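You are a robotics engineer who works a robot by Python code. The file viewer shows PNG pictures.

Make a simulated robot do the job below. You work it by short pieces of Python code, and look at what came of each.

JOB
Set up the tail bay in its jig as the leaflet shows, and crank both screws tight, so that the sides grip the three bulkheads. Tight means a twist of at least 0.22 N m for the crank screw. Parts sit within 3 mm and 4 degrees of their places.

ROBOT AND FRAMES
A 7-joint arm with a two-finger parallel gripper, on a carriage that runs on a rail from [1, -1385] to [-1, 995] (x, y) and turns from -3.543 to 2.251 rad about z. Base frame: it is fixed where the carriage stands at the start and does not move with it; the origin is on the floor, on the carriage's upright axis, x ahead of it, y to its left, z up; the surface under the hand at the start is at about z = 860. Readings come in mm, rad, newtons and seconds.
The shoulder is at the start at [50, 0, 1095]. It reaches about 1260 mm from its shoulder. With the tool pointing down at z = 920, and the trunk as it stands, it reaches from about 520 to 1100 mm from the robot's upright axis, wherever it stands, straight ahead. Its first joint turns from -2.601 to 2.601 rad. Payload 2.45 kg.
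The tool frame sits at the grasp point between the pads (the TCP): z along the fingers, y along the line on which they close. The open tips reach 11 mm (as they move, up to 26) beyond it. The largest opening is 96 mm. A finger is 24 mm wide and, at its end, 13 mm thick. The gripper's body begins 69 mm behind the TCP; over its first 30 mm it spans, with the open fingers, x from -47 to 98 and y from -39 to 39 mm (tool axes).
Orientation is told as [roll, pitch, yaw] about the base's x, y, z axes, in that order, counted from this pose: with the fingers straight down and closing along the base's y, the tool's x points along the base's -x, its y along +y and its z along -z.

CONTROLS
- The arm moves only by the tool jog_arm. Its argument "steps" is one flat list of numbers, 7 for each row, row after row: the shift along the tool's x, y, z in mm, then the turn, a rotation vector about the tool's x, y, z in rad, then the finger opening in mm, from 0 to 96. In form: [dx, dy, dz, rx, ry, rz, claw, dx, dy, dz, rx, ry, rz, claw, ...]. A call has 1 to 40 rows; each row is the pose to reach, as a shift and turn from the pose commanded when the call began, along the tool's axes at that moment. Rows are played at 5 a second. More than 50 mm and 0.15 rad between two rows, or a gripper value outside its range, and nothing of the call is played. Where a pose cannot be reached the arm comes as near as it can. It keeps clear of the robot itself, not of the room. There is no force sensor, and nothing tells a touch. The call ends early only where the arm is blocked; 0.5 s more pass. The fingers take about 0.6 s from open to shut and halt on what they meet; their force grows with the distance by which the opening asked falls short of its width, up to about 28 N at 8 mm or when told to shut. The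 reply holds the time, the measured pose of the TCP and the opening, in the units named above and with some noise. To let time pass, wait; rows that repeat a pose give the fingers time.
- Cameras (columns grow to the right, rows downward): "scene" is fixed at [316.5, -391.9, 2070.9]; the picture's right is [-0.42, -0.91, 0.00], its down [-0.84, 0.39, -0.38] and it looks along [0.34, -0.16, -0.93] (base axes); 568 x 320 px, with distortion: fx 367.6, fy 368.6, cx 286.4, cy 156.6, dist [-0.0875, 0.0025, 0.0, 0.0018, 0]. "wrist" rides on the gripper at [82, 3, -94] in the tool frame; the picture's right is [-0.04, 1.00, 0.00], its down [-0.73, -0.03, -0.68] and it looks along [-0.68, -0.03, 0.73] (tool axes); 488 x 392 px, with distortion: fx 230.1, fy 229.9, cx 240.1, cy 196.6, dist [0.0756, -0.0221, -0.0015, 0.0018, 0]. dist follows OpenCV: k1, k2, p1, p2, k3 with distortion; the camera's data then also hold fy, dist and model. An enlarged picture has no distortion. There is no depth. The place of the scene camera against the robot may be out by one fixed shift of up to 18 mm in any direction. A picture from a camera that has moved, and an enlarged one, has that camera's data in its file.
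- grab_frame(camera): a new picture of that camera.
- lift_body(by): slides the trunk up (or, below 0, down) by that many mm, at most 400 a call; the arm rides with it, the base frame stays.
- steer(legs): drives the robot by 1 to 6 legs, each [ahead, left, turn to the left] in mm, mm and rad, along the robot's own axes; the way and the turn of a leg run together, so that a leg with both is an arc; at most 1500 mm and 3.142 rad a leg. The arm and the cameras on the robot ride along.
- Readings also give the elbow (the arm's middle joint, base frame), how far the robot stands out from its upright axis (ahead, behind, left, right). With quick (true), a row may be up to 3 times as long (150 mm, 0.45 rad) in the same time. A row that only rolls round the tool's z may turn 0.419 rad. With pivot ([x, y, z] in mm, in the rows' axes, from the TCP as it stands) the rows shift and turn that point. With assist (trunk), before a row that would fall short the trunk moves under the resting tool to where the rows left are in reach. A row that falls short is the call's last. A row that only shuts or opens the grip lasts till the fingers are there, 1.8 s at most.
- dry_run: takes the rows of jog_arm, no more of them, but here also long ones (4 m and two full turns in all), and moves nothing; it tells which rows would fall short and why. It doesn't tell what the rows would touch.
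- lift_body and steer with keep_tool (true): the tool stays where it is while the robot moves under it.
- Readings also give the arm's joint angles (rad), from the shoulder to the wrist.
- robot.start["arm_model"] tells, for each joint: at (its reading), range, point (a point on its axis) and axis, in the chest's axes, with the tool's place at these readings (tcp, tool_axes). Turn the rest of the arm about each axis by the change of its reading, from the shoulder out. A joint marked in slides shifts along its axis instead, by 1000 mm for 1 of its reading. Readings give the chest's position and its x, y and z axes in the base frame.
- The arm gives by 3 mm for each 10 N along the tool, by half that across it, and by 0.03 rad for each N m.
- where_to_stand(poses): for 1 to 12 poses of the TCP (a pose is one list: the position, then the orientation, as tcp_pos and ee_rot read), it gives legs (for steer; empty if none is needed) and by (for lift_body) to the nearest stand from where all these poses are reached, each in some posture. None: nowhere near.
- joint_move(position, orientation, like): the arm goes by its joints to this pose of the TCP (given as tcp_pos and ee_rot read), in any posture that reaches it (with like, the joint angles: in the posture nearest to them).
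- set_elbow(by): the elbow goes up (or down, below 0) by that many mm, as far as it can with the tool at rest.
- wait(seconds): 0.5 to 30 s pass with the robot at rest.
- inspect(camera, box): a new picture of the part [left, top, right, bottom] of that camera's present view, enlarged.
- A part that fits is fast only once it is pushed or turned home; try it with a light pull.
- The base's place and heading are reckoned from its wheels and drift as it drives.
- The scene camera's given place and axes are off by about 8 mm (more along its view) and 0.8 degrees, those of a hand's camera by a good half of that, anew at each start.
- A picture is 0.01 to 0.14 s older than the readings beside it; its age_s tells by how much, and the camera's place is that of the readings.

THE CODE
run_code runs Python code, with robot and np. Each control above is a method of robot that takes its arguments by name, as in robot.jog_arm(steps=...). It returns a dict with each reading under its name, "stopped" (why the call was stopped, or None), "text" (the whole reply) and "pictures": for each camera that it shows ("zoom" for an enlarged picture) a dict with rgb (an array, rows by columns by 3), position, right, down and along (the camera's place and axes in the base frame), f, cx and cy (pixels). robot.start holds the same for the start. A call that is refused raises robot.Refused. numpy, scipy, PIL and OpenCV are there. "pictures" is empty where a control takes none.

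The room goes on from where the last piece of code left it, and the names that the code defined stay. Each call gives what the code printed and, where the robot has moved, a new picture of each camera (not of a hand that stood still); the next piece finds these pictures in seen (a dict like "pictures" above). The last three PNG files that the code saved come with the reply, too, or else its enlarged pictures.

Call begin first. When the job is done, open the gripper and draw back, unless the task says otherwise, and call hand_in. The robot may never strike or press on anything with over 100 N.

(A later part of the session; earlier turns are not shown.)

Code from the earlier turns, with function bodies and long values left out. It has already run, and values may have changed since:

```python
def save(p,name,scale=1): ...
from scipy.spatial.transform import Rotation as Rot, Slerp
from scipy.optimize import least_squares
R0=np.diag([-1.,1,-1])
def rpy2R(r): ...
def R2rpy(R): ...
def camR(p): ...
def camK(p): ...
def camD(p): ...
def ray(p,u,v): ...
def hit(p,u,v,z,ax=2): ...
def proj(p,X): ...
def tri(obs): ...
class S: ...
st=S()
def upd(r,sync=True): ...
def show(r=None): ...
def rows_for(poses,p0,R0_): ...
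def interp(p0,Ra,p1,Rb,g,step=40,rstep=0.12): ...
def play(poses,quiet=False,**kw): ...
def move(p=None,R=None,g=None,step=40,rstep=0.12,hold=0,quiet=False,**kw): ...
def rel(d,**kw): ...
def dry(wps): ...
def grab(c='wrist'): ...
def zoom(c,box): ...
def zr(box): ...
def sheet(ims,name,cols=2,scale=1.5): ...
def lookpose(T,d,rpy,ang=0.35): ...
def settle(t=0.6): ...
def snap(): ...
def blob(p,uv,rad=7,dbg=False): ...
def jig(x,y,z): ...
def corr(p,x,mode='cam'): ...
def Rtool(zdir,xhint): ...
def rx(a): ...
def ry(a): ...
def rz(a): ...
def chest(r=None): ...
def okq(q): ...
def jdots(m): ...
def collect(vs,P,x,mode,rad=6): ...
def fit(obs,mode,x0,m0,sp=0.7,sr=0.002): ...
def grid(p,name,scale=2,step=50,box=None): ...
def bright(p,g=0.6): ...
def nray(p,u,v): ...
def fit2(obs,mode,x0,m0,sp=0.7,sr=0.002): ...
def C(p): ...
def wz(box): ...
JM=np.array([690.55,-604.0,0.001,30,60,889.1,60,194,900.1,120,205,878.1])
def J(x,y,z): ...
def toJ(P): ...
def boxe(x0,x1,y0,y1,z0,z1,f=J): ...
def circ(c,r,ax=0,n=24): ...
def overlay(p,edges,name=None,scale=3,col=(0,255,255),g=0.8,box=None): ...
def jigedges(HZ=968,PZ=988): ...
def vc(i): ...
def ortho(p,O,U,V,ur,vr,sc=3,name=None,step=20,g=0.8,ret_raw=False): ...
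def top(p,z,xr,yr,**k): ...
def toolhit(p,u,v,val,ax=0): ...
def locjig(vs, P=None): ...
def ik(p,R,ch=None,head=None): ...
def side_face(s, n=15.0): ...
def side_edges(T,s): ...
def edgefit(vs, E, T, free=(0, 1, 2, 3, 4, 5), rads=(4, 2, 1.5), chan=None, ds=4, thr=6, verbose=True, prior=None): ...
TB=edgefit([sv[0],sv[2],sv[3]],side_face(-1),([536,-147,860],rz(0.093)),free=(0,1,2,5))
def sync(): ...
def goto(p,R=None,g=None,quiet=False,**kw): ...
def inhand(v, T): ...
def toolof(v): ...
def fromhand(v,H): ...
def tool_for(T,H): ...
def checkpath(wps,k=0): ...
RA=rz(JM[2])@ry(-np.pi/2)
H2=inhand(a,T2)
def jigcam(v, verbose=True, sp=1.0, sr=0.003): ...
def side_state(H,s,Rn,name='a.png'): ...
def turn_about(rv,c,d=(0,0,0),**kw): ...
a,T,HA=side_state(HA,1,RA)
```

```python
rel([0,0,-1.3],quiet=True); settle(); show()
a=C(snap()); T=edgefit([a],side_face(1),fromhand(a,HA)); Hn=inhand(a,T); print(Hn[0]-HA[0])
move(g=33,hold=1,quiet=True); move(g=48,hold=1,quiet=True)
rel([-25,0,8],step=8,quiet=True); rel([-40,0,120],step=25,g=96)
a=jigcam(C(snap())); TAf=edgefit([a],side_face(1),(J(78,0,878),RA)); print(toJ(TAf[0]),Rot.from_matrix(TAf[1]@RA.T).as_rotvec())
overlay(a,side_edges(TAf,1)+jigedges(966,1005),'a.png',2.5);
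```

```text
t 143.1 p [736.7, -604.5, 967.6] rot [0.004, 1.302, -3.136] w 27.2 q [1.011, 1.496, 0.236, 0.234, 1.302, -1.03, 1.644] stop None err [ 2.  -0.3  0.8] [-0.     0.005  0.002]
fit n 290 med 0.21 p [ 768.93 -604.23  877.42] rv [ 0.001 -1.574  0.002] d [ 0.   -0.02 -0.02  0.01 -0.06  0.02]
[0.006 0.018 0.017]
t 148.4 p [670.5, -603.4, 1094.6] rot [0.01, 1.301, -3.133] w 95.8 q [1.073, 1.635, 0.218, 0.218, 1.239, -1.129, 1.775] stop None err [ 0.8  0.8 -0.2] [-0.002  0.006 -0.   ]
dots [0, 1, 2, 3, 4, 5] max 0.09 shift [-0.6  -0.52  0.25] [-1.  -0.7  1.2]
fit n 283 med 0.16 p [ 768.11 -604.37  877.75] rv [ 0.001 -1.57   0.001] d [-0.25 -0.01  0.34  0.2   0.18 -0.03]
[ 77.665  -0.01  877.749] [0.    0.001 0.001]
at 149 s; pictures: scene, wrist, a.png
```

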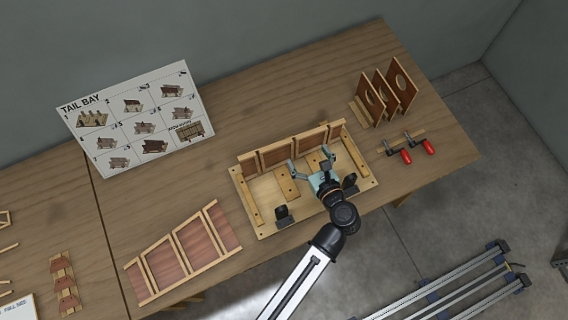

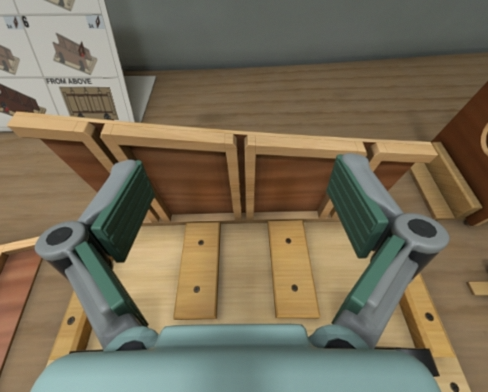

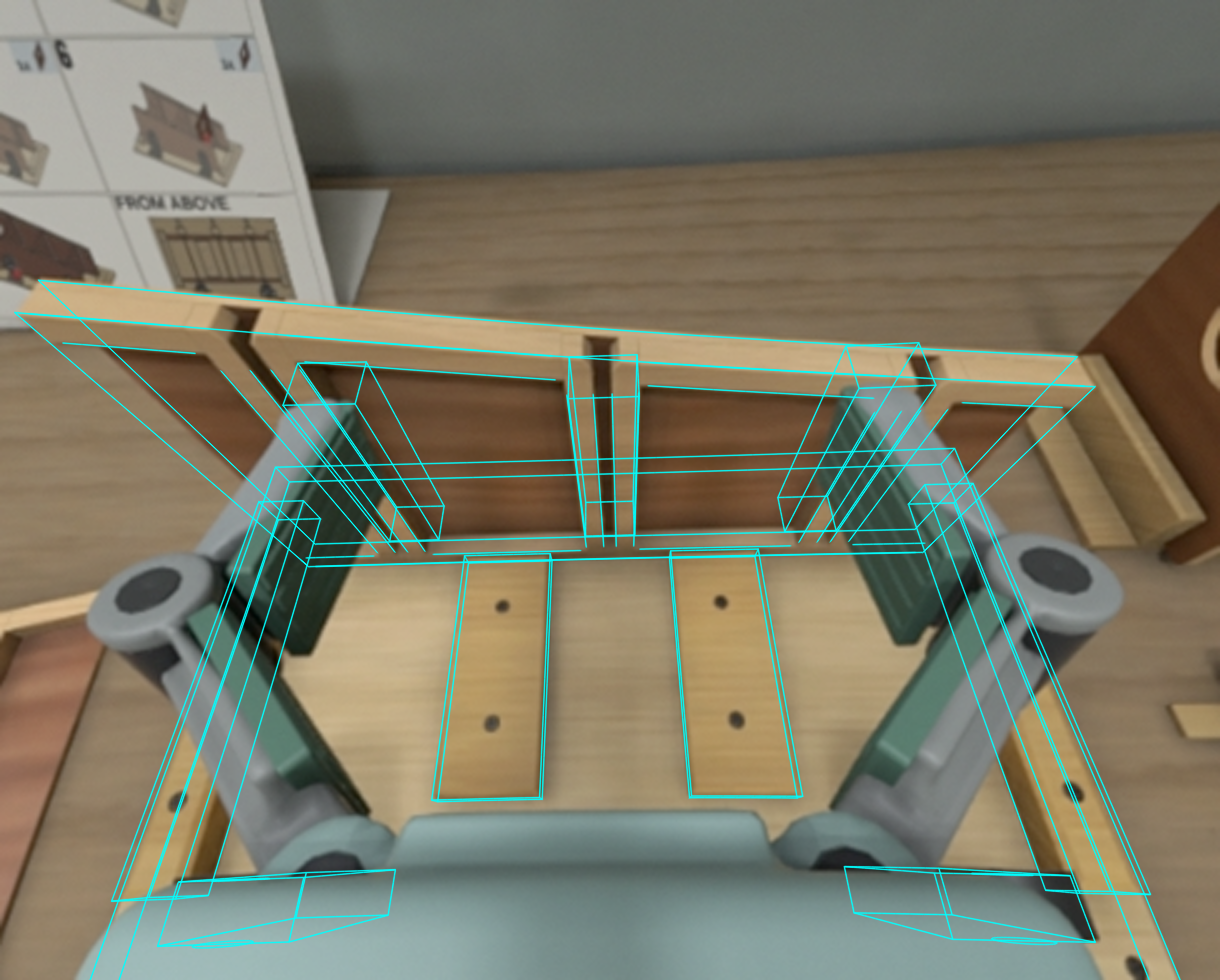

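```python
GB=R0.copy()
Rg=TB[1]@GB; pg=TB[0]*[1,1,0]+[0,0,860]+TB[1]@[83,0,29.5]
wps=[([640,-560,1130],st.cR),([680,-200,1130],st.cR),([660,-170,1080],rpy2R([0,0,-2.6])),(pg+[0,0,110],Rg)]
checkpath(wps)
for w_ in wps: move(*w_,g=44,quiet=True)
a=C(snap()); show()
TB2=edgefit([a],side_face(-1),TB,free=(0,1,2,5))
overlay(a,side_edges(TB2,-1),'a.png',2.5);
```

```text
ok [  1.082   1.679 845.523   1.228  -1.152   1.816] maxstep 0.02
ok [  0.728   1.729 580.461   1.057  -0.852   2.042] maxstep 0.04
ok [  0.514   1.848 735.967   0.     -1.848   2.067] maxstep 0.11
ok [  0.506   1.753 668.627   0.     -1.753  -0.621] maxstep 0.12
t 161.0 p [619.9, -141.1, 1000.3] rot [-0.005, 0.005, 0.093] w 43.6 q [0.504, 1.754, 0.105, 0.105, -0.007, -1.756, -0.62] stop None err [ 0.6 -0.9  0.8] [-0.005  0.005 -0.003]
fit n 444 med 0.15 p [ 536.55 -147.82  859.62] rv [0.    0.    0.095] d [-0.05  0.29  0.11 -0.2 ]
at 161 s; pictures: scene, wrist, a.png
```

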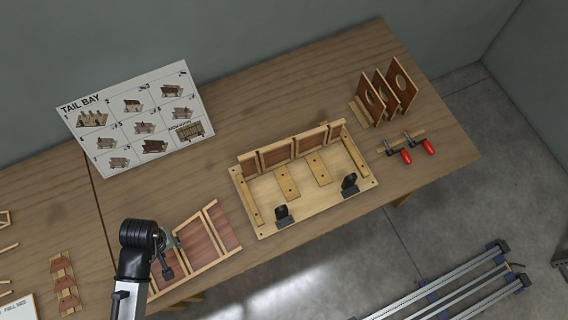

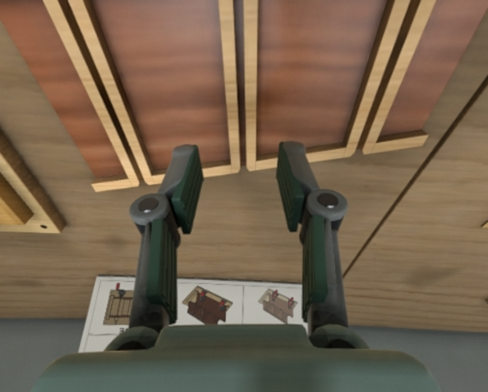

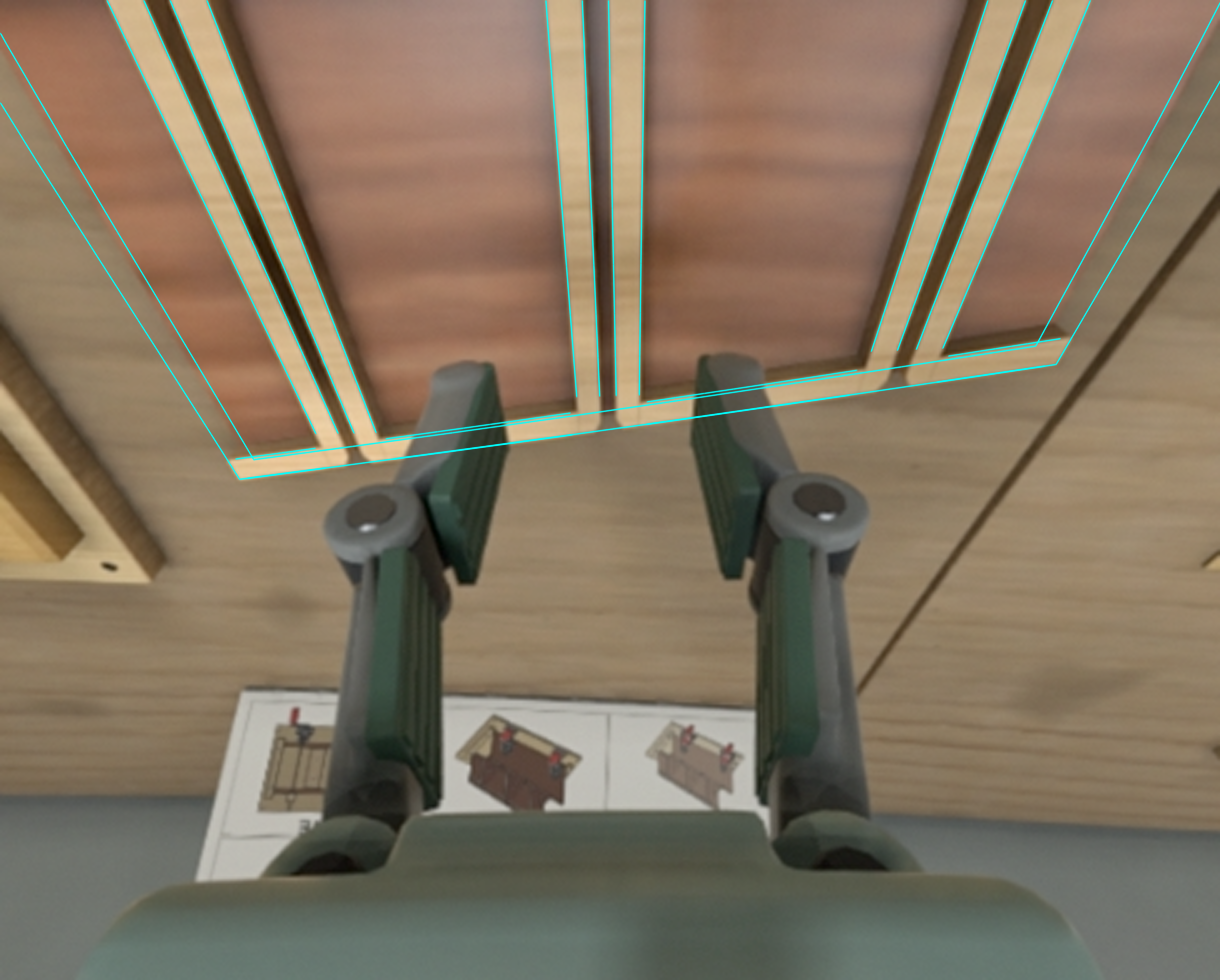

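```python
move(pg+[0,0,20],step=25,quiet=True); move(pg+[0,0,3],step=8,quiet=True); a=C(snap())
TB2=edgefit([a],side_face(-1),TB2,free=(0,1,2,5)); H1=inhand(a,TB2); print(H1[0])
rel([0,0,-(H1[0][2]-29.7)],quiet=True)
move(g=30,hold=1,quiet=True); move(g=0,hold=3); a=C(snap())
T1=edgefit([a],side_face(-1),TB2); H1=inhand(a,T1); print(H1[0],Rot.from_matrix(H1[1]@GB).as_rotvec())
rel([0,0,15],step=5,quiet=True); rel([0,0,45],step=15); a=C(snap())
T2=edgefit([a],side_face(-1),fromhand(a,H1)); HB=inhand(a,T2); print(HB[0],Rot.from_matrix(HB[1]@GB).as_rotvec())
```

```text
fit n 362 med 0.17 p [ 536.12 -148.97  860.4 ] rv [0.    0.    0.095] d [-0.54 -1.11  0.79 -0.04]
[82.647  0.702 34.063]
t 166.8 p [619.9, -142.3, 890.6] rot [-0.005, 0.005, 0.094] w 27.2 q [0.504, 1.588, 0.099, 0.099, -0.005, -1.592, -0.618] stop None err [ 0.6 -2.1  2.5] [-0.005  0.005 -0.002]
fit n 348 med 0.16 p [ 536.39 -149.64  860.47] rv [-0.    -0.002  0.093] d [ 0.21 -0.69  0.07 -0.08 -0.4  -0.3 ]
[83.419  0.272 30.392] [-0.004 -0.006  0.001]
t 169.5 p [619.2, -138.8, 949.3] rot [-0.003, 0.005, 0.094] w 27.2 q [0.503, 1.679, 0.101, 0.101, -0.005, -1.681, -0.616] stop None err [-0.1  1.4  1.2] [-0.003  0.005 -0.002]
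fit n 348 med 0.15 p [ 536.53 -146.49  919.06] rv [ 0.001 -0.002  0.094] d [-0.04 -0.01 -0.01 -0.01 -0.03  0.01]
[83.461  0.267 30.406] [-0.004 -0.007  0.001]
at 170 s; pictures: scene, wrist
```

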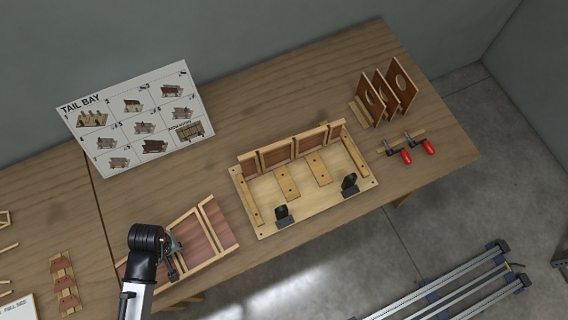

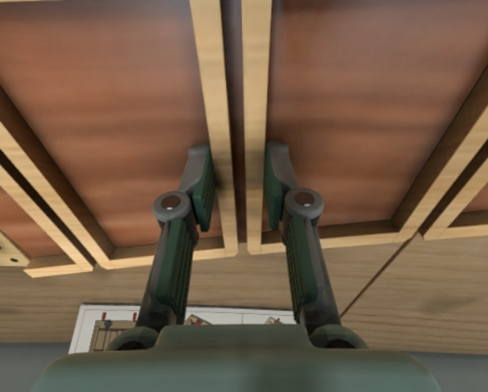

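```python
Tt=(np.array([611.,-185,860]),rz(np.pi))
pt,Rt=tool_for(Tt,HB); print(pt)
wps=[([620,-140,950],rz(-1.6)@st.cR),([620,-140,950],Rt),(pt+[0,0,40],Rt),(pt+[0,0,5],Rt)]
checkpath(wps)
for w_ in wps: move(*w_,step=15,rstep=0.09,quiet=True)
a=C(snap()); show(); T2=edgefit([a],side_face(-1),fromhand(a,HB)); H2=inhand(a,T2); print(H2[0]-HB[0])
```

```text
[ 527.339 -184.89   889.853]
ok [  0.504   1.678 661.777  -0.     -1.678   0.981] maxstep 0.11
ok [  0.507   1.678 660.943   0.007  -1.674   2.616] maxstep 0.12
ok [  0.648   1.654 607.689   0.007  -1.651   2.474] maxstep 0.05
ok [  0.648   1.596 605.782   0.007  -1.594   2.474] maxstep 0
t 181.8 p [527.1, -186.3, 897.7] rot [-0.004, -0.002, 3.141] w 27.2 q [0.648, 1.602, 0.075, 0.075, 0.003, -1.604, 2.475] stop None err [-0.2 -1.4  2.8] [ 0.     0.009 -0.001]
fit n 347 med 0.18 p [ 610.99 -185.72  866.43] rv [ 0.012 -0.001  3.141] d [ 0.05 -0.08 -0.09  0.11 -0.21  0.09]
[-0.055 -0.079  0.095]
at 182 s; pictures: scene, wrist
```

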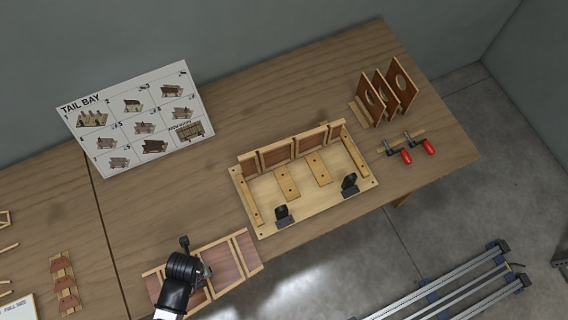

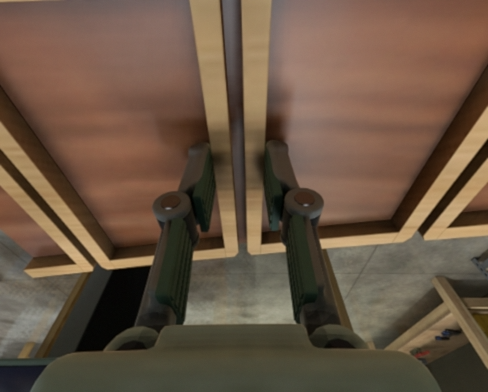

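```python
turn_about([0,-0.007,0],st.cp,quiet=True)
rel([0,0,-7.2],step=2,hold=1); 
move(g=33,hold=1,quiet=True); move(g=46,hold=1,quiet=True)
rel([0,0,20],step=8,quiet=True); rel([30,0,80],step=25); a=C(snap())
TB3=edgefit([a],side_face(-1),Tt,free=(0,1,2,5))
overlay(a,side_edges(TB3,-1)+[(np.array([492,-400,860.]),np.array([492,50,860.]))],'a.png',2.5);
for xs in (1,-1):
    Rh=Rtool([1,0,0],[0,xs,0]); print(xs,ik([463,-185,867.5],Rh),ik([400,-185,867.5],Rh)[0],ik([620,-604,1030],ry(np.pi/2)@Rh)[0])
```

```text
t 183.4 p [527.7, -185.3, 889.8] rot [-0.003, 0.006, 3.141] w 27.2 q [0.648, 1.59, 0.073, 0.073, 0.005, -1.587, 2.477] stop None err [ 0.4 -0.4  2.1] [-0.001  0.008 -0.001]
t 187.3 p [558.4, -185.9, 990.1] rot [0.0, 0.004, 3.139] w 46.1 q [0.618, 1.745, 0.091, 0.091, 0.003, -1.74, 2.506] stop None err [ 1.1 -1.   2.4] [-0.004  0.01  -0.003]
fit n 589 med 0.13 p [ 611.42 -185.3   861.14] rv [0.   0.   3.14] d [-0.42  0.3   1.14 -0.29]
1 (array([  1.068,   1.075, 480.218,   1.815,  -1.15 ,  -0.548]), array([  1.068,   1.075, 480.218,  -1.326,   1.15 ,   2.593])) [  1.209   1.049 458.087   1.747  -1.276  -0.548] [  0.928   1.724 988.139   0.     -1.724   0.623]
-1 (array([  1.068,   1.075, 480.218,   1.815,  -1.15 ,   2.593]), array([  1.068,   1.075, 480.218,  -1.326,   1.15 ,  -0.548])) [  1.209   1.049 458.087   1.747  -1.276   2.593] [  0.928   1.724 988.139   0.     -1.724  -2.518]
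at 188 s; pictures: scene, wrist, a.png
```

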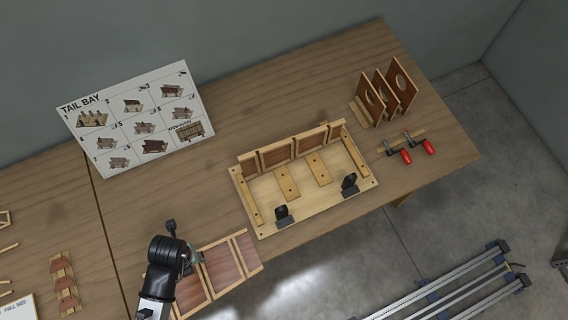

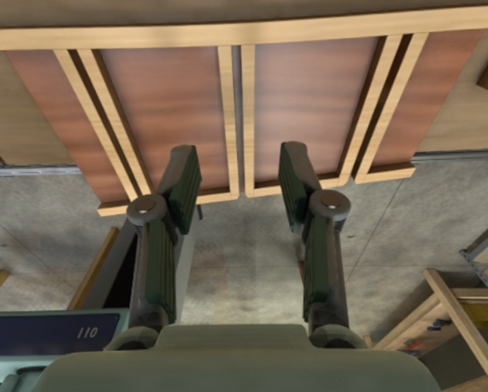

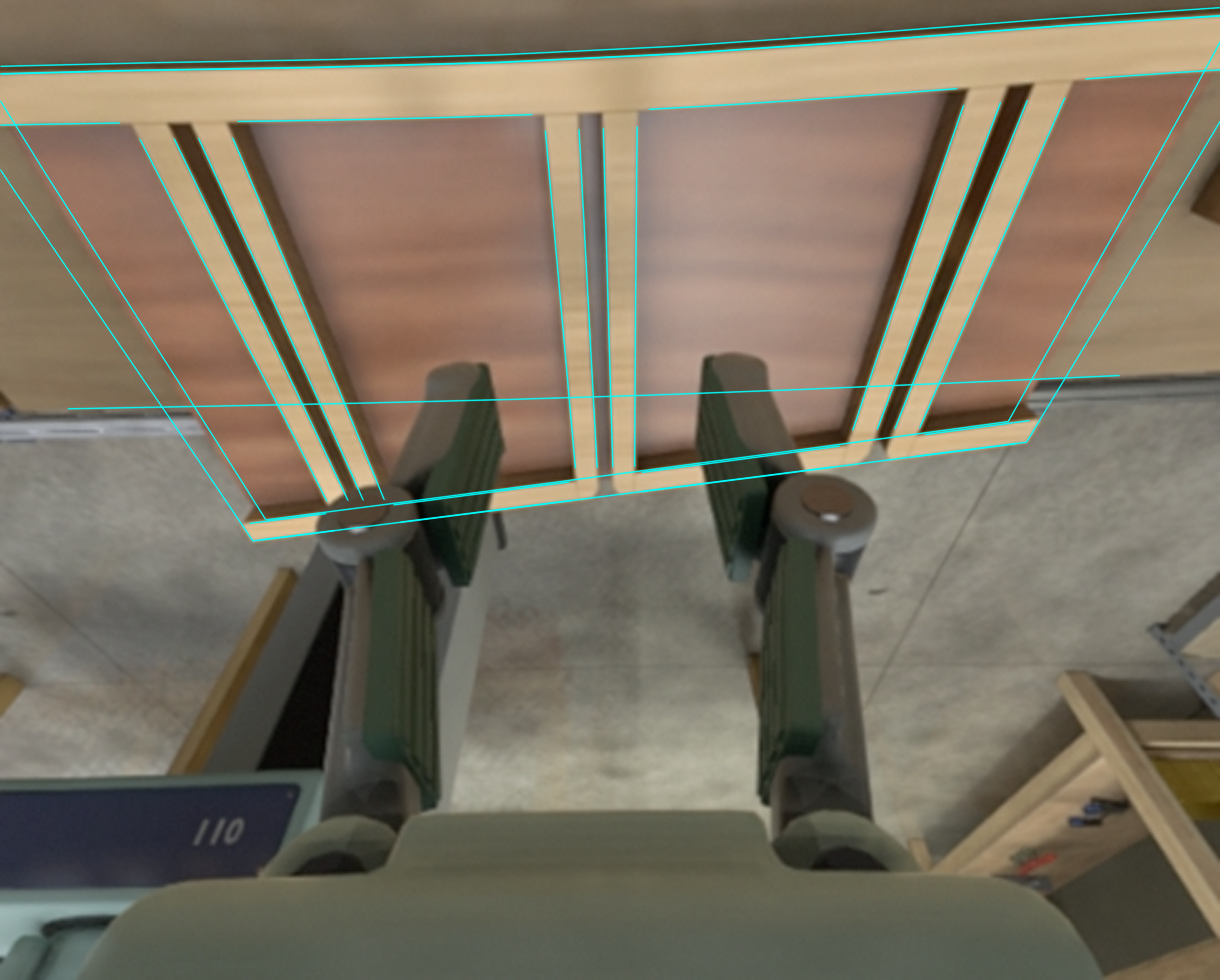

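```python
move([540,-220,1020],[0,0,-1.9],quiet=True)
r=robot.lift_body(by=105,keep_tool=True); print(r['text']); upd(r)
Rh=Rtool([1,0,0],[0,1,0])
wps=[([520,-230,1020],ry(np.pi/2)@Rh),([420,-260,980],Rh),([395,-220,920],Rh),([395,-185,868],Rh),([463,-185,868],Rh)]
checkpath(wps); dry(wps)
```

```text
t: 192.8
tcp_pos: [540.5, -221.0, 1020.5]
ee_rot: [-0.002, -0.003, -1.897]
gripper_width: 46.1
joint angles: [0.677, 1.625, 0.091, 0.091, -0.002, -1.625, 1.201]
elbow: [466.2, -153.9, 1231.4]
trunk travel left (down, up): [-705.0, 5.0]
robot x, y, heading: [0.5, 191.1, -0.018]
stands out: [601.0, 267.0, 1017.0, 1788.0]
chest position: [-0.6, 191.0, 1202.3]
chest axes: [[0.9998, -0.0192, 0.0], [0.0192, 0.9998, 0.0], [0.0, 0.0, 1.0]]
ok [  0.709   1.625 631.73    0.     -1.625   0.842] maxstep 0.12
ok [  1.222   1.134 525.045   1.715  -1.273  -0.459] maxstep 0.15
ok [  1.247   0.99  514.266   1.742  -1.317  -0.603] maxstep 0.07
ok [  1.22    0.87  518.705   1.789  -1.319  -0.728] maxstep 0.06
ok [  1.068   0.903 539.652   1.885  -1.197  -0.728] maxstep 0.06
every row is in reach
at 193 s; pictures: scene, wrist
```

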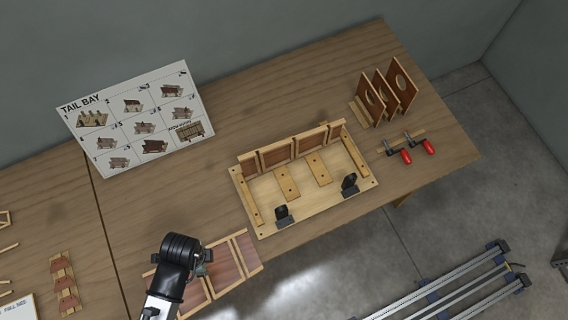

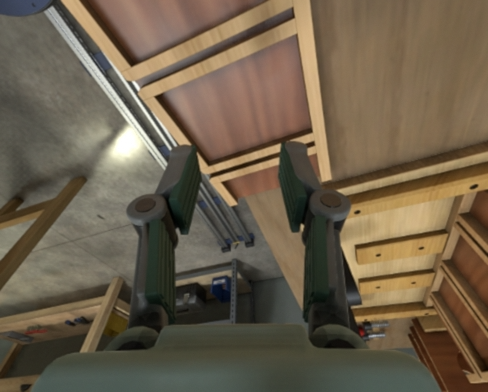

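```python
a=C(seen['wrist']); print(hit(a,82,180,0))
for w_ in wps[:3]: move(*w_,g=50,step=25,rstep=0.1,quiet=True)
show(); a=C(snap())
overlay(a,side_edges(TB3,-1)+[(np.array([492,y,860.]),np.array([492,y+50,860.])) for y in range(-900,0,50)],'a.png',2.5);
```

```text
[-647.926 -655.039    0.   ]
t 199.2 p [393.8, -217.7, 921.1] rot [1.575, -0.002, -1.576] w 50.1 q [1.246, 0.99, 0.026, 0.026, 1.749, -1.314, -0.606] stop None err [-1.2  2.3  1.1] [-0.002 -0.004 -0.005]
at 200 s; pictures: scene, wrist, a.png
```

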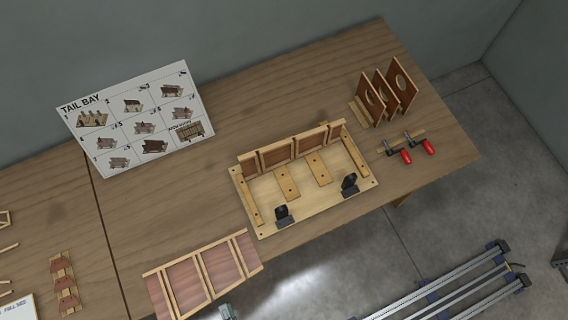

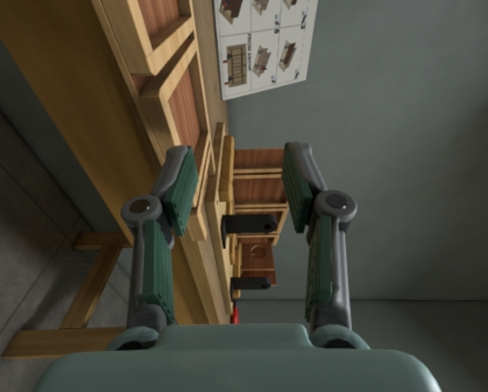

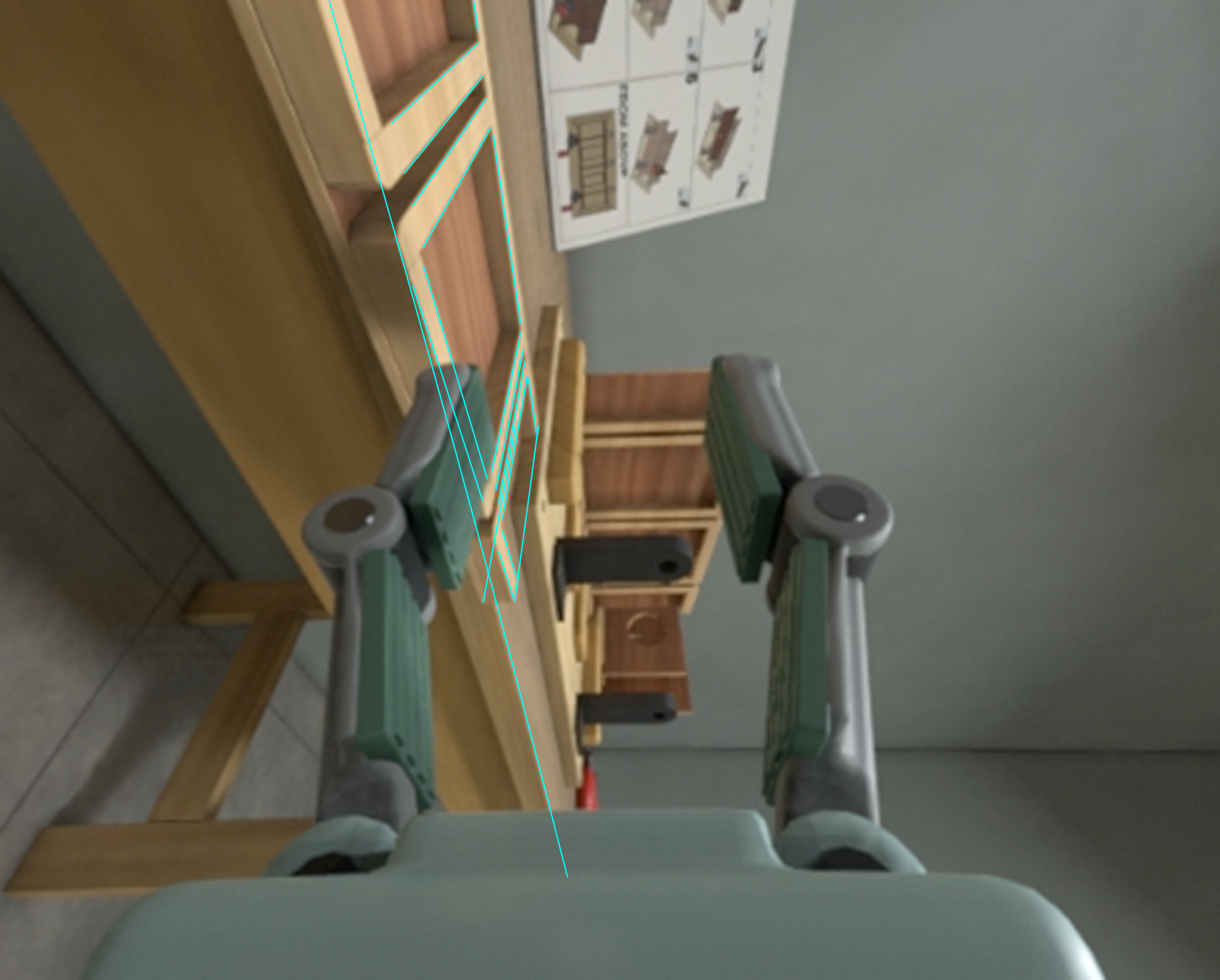

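```python
errs=[]
move([400,-186,866.5],step=20,quiet=True); settle(); show(); errs.append(st.p-st.cp)
move([440,-186,866.5],step=10,quiet=True); settle(); show(); errs.append(st.p-st.cp)
a=C(snap()); print(toolof(a)[0]-st.cp)
overlay(a,side_edges(TB3,-1)+[(np.array([492,y,860.]),np.array([492,y+50,860.])) for y in range(-900,0,50)],'a.png',2.5);
```

```text
t 201.6 p [398.2, -184.3, 866.8] rot [1.571, 0.001, -1.575] w 50.1 q [1.21, 0.869, 0.03, 0.03, 1.799, -1.309, -0.733] stop None err [-1.8  1.7  0.3] [ 0.001 -0.    -0.004]
t 203.6 p [439.2, -185.4, 866.9] rot [1.571, 0.001, -1.575] w 50.1 q [1.117, 0.888, 0.037, 0.035, 1.859, -1.236, -0.731] stop None err [-0.8  0.6  0.4] [ 0.001 -0.    -0.004]
[-0.114  0.616  0.842]
at 204 s; pictures: scene, wrist, a.png
```

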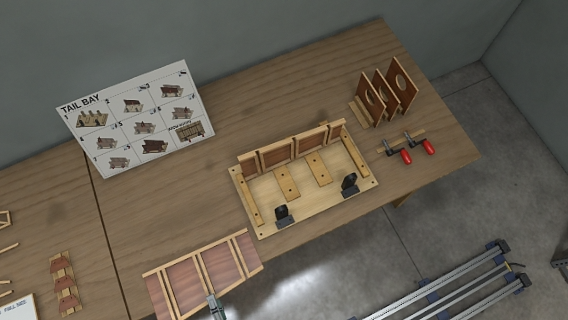

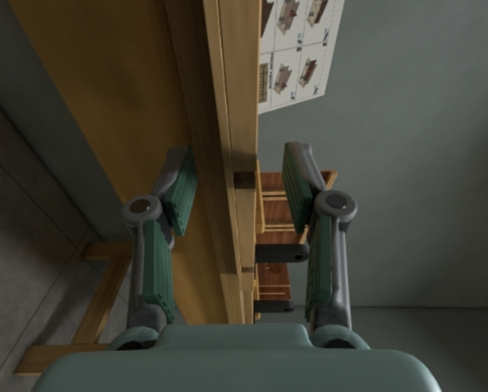

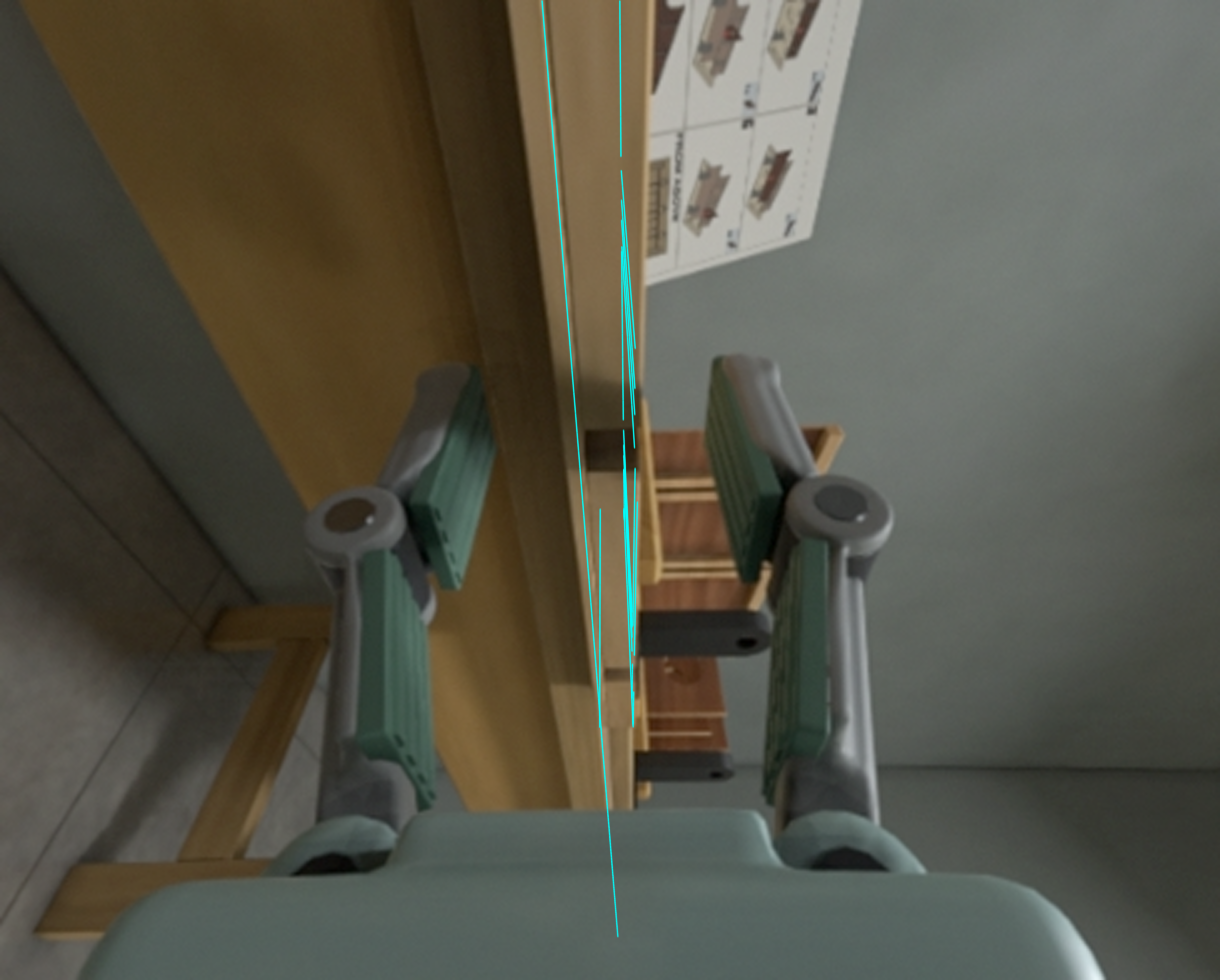

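```python
z=wz([185,60,305,300]); grid(z,'a.png',3,20,box=(150,0,340,392))
Tn=(np.array([611.4,-185.3,860.]),rz(3.14))
def topplane(T,s):
    n=T[1]@np.array([1,-s*50/360,0]); n/=np.linalg.norm(n); return T[0]+T[1]@[165,0,0],n
def hitp(p,u,v,pl):
    o,d=ray(p,u,v); return o+d*((pl[0]-o)@pl[1])/(d@pl[1])
pl=topplane(Tn,-1)
for u,v in((204,0),(218,0),(262,0),(231,180),(255,180),(242,270),(254,270)): print(hitp(a,u,v,pl))
print(toolof(a)[0],st.p)
```

```text
[ 436.679 -114.218  861.102]
[ 436.695 -114.337  864.892]
[ 436.758 -114.79   876.811]
[ 446.336 -184.572  863.698]
[ 446.406 -185.08   876.215]
[ 463.012 -306.056  865.84 ]
[ 463.073 -306.503  876.989]
[ 439.886 -185.384  867.342] [ 439.2 -185.5  866.8]
at 204 s; pictures: a.png
```

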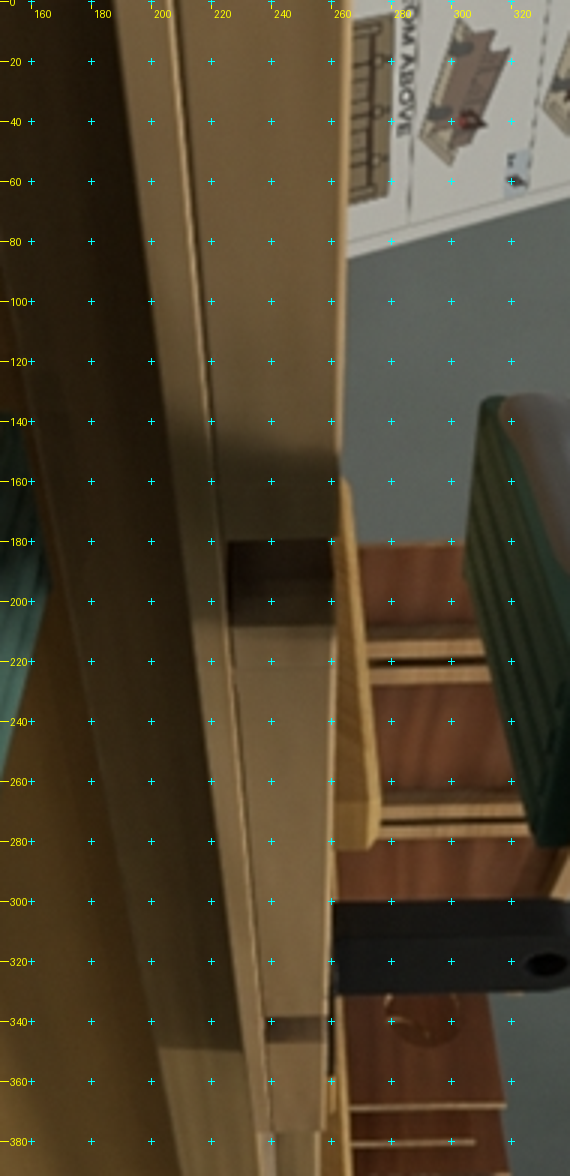

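```python
turn_about([0,0,0.003],st.cp,quiet=True)
move([463,-184,868.1],step=8,quiet=True); settle(); show()
move(g=22,hold=1,quiet=True); move(g=0,hold=3); a0=C(snap()); z0=wz([185,60,305,300])
rel([0,0,12],step=4); a=C(snap()); z=wz([185,60,305,300])
sheet([grid(z0,None,2.5,20,box=(150,0,340,392)),grid(z,None,2.5,20,box=(150,0,340,392))],'a.png',2,1)
```

```text
t 206.2 p [462.5, -182.8, 867.4] rot [1.571, 0.001, -1.575] w 50.1 q [1.065, 0.902, 0.038, 0.038, 1.89, -1.192, -0.731] stop None err [-0.5  1.2 -0.7] [ 0.001 -0.    -0.007]
t 208.1 p [462.6, -182.8, 867.1] rot [1.569, -0.001, -1.572] w 15.8 q [1.065, 0.902, 0.038, 0.038, 1.888, -1.192, -0.73] stop None err [-0.4  1.2 -1. ] [-0.001  0.002 -0.004]
t 209.7 p [462.6, -184.4, 880.1] rot [1.566, 0.0, -1.574] w 15.8 q [1.066, 0.922, 0.035, 0.035, 1.878, -1.185, -0.71] stop None err [-0.4 -0.4  0. ] [ 0.     0.005 -0.006]
at 210 s; pictures: scene, wrist, a.png
```

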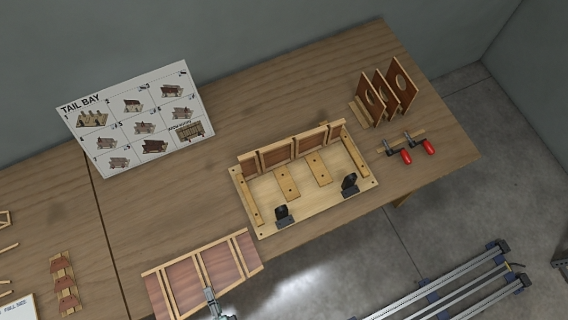

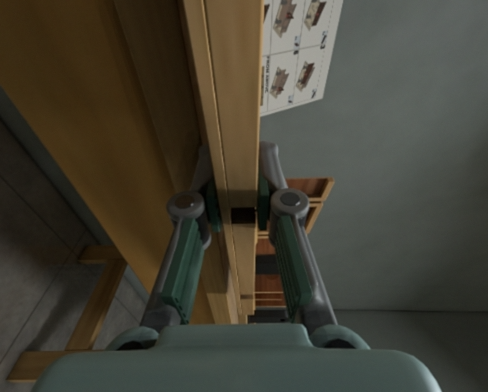

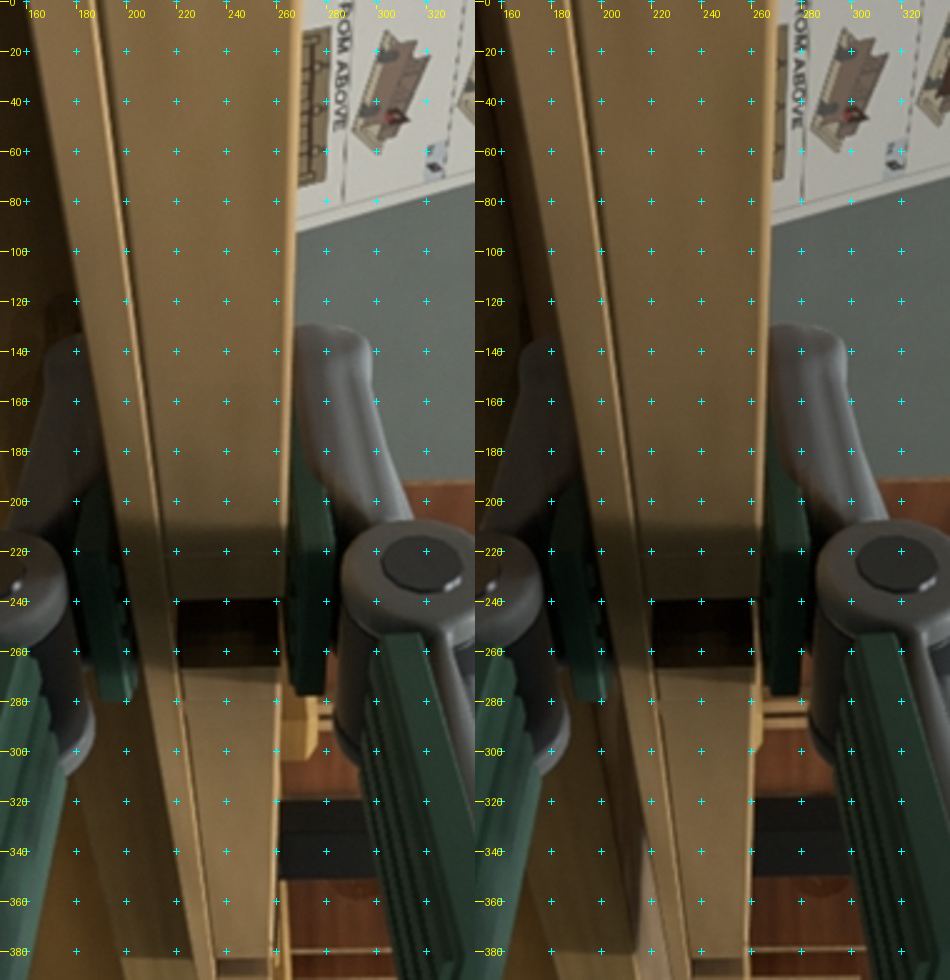

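```python
Tn=(np.array([611.4,-185.3,860.]),rz(3.14))
Rg=rz(-0.002)@Rh; pg=np.array([462.6,-183.4,868.0])
HB=(Rg.T@(Tn[0]-pg),Rg.T@Tn[1]); print(HB[0])
RB=rz(JM[2])@ry(np.pi/2)@rz(np.pi); print(RB)
pf,Rf=tool_for((J(-78.7,0,878),RB),HB); print(pf)
wps=[([490,-185,980],Rh),([540,-185,1070],Rf),([pf[0]+15,-185,1165],Rf),(pf+[15,0,138],Rf),(pf,Rf)]
checkpath(wps)
move(*wps[0],step=15); move(*wps[1],rstep=0.07); a=C(snap()); z=wz([185,60,305,300])
sheet([grid(z0,None,2.5,20,box=(150,0,340,392)),grid(z,None,2.5,20,box=(150,0,340,392))],'a.png',2,1)
```

```text
[ -1.602  -8.    148.804]
[[-0.  0.  1.]
 [ 0. -1.  0.]
 [ 1.  0.  0.]]
[ 619.749 -602.772 1026.803]
ok [  1.013   1.1   490.019   1.835  -1.096  -0.535] maxstep 0.06
ok [  0.633   1.707 623.16   -0.     -1.707   0.918] maxstep 0.18
ok [  0.551   1.824 717.869  -0.     -1.823   1.   ] maxstep 0.03
ok [   0.916    1.751 1001.543   -0.      -1.75     0.635] maxstep 0.04
ok [  0.928   1.613 977.401  -0.     -1.613   0.623] maxstep 0.04
t 212.1 p [490.0, -186.5, 981.8] rot [1.566, 0.0, -1.574] w 15.8 q [1.012, 1.105, 0.014, 0.014, 1.831, -1.089, -0.531] stop None err [ 0.  -1.5  1.8] [ 0.     0.005 -0.003]
t 217.2 p [539.0, -185.7, 1070.0] rot [0.002, -0.004, -1.575] w 15.8 q [0.632, 1.709, 0.082, 0.08, -0.002, -1.705, 0.922] stop None err [-1.  -0.7  0. ] [-0.004 -0.002 -0.005]
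at 218 s; pictures: scene, wrist, a.png
```

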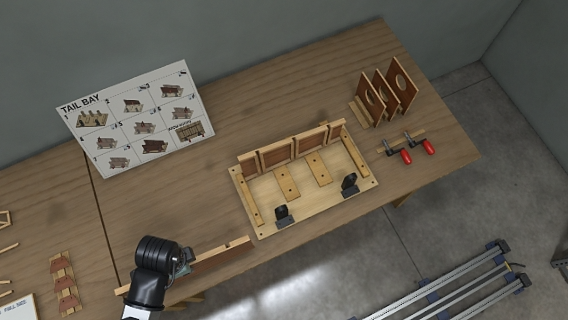

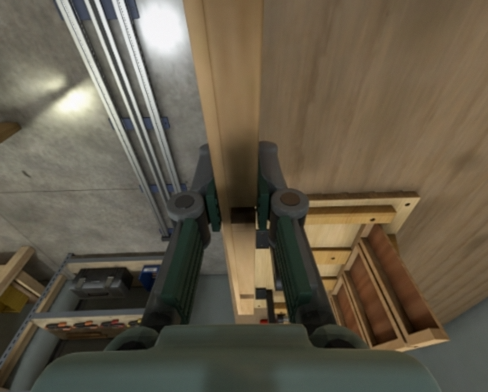

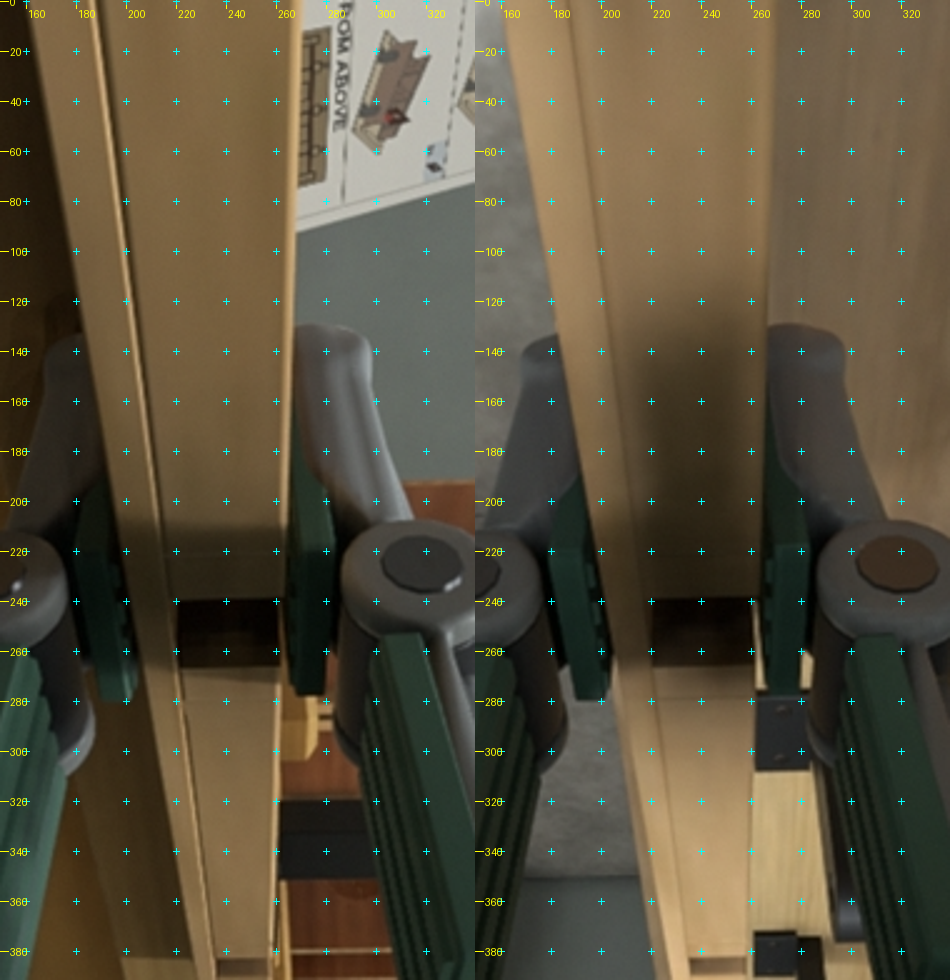

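```python
move([pf[0]+15,-185,1165],step=25,quiet=True); move(pf+[15,0,138],step=25,quiet=True); 
move(pf+[8,0,38],step=15,quiet=True)
def held_state(H,s,Rn,name='a.png'):
    a0=C(snap()); a=jigcam(a0); T=fromhand(a,H)
    print('side in jig',toJ(T[0]).round(2),'rot err',Rot.from_matrix(T[1]@Rn.T).as_rotvec().round(4)); show()
    if name: overlay(a,side_edges(T,s)+jigedges(966,1005),name,2.5)
    return a,T
a,T=held_state(HB,-1,RB)
```

```text
dots [0, 2, 6] max 0.06 shift [-0.21 -0.09 -0.04] [-0.9 -1.5  1.2]
side in jig [-71.5   -1.64 916.79] rot err [ 0.     0.006 -0.005]
t 226.0 p [628.6, -604.3, 1065.8] rot [-0.006, 0.002, -1.575] w 15.8 q [0.922, 1.653, 0.264, 0.264, -0.003, -1.656, 0.632] stop None err [ 0.9 -1.5  1. ] [ 0.002  0.006 -0.005]
at 226 s; pictures: scene, wrist, a.png
```

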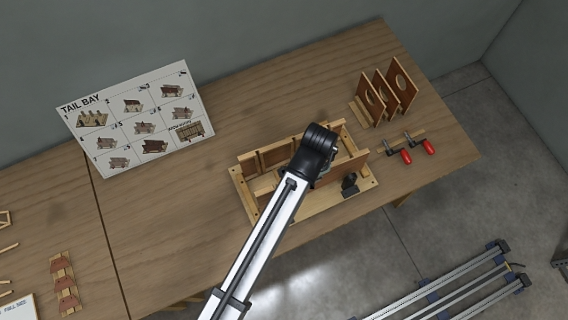

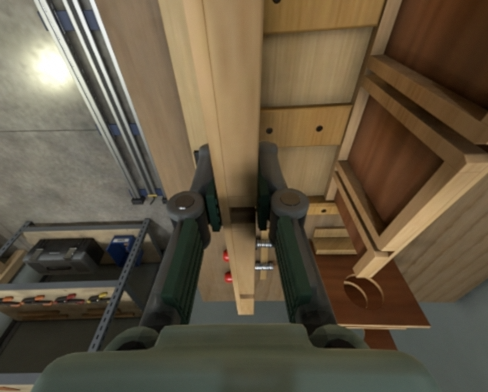

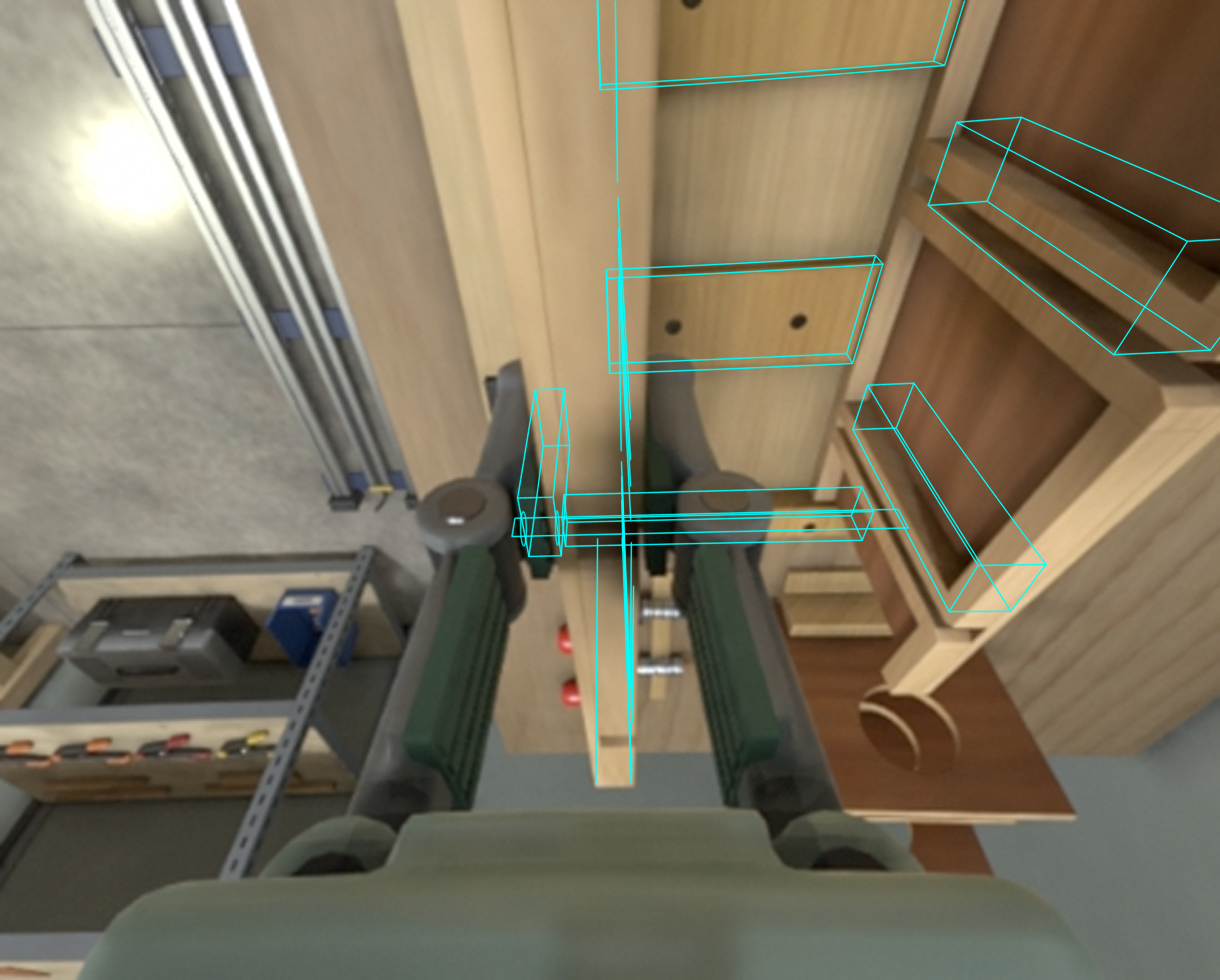

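```python
z=wz([200,190,290,325])
def topmarks(T,s):
    H=lambda v:165+s*v*50/360; E=[]
    f=lambda u,v,n:T[0]+T[1]@[u,v,n]
    for v in (-180,180): E.append((f(H(v),v,0),f(H(v),v,16)))
    for c in(-120,0,120):
        for o in(-3.6,3.6): E.append((f(H(c+o),c+o,4),f(H(c+o),c+o,10)))
        for o in(-13.6,13.6): E.append((f(H(c+o),c+o,10),f(H(c+o),c+o,16)))
    for n in(0,16): E+=[(f(H(v),v,n),f(H(v+20),v+20,n)) for v in range(-180,180,20)]
    return E
overlay(z,topmarks(fromhand(z,HB),-1),'a.png',3.5,box=(150,0,340,392));
```

```text
at 226 s; pictures: a.png
```

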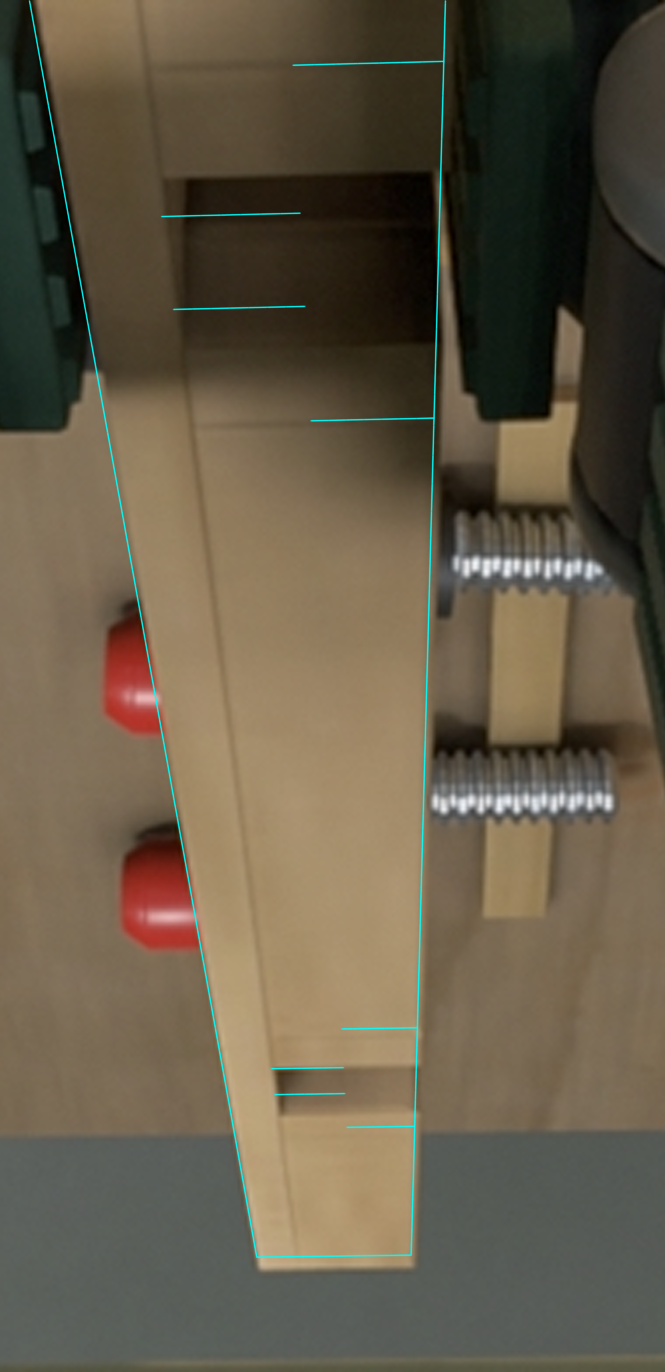

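```python
Q=ry(0.004)
HB2=(Q@HB[0],Q@HB[1])
e0=fromhand(z,HB); e1=fromhand(z,HB2); print(Rot.from_matrix(e1[1]@e0[1].T).as_rotvec(),e1[0]-e0[0])
def steer_obj(Tnow,Tgoal,**kw):
    Q=Tgoal[1]@Tnow[1].T
    return move(np.array(Tgoal[0])+Q@(st.cp-Tnow[0]),Q@st.cR,**kw)
```

```text
[ 0.004 -0.    -0.   ] [ 0.002  0.595 -0.005]
at 226 s; pictures: none, as the robot has not moved
```

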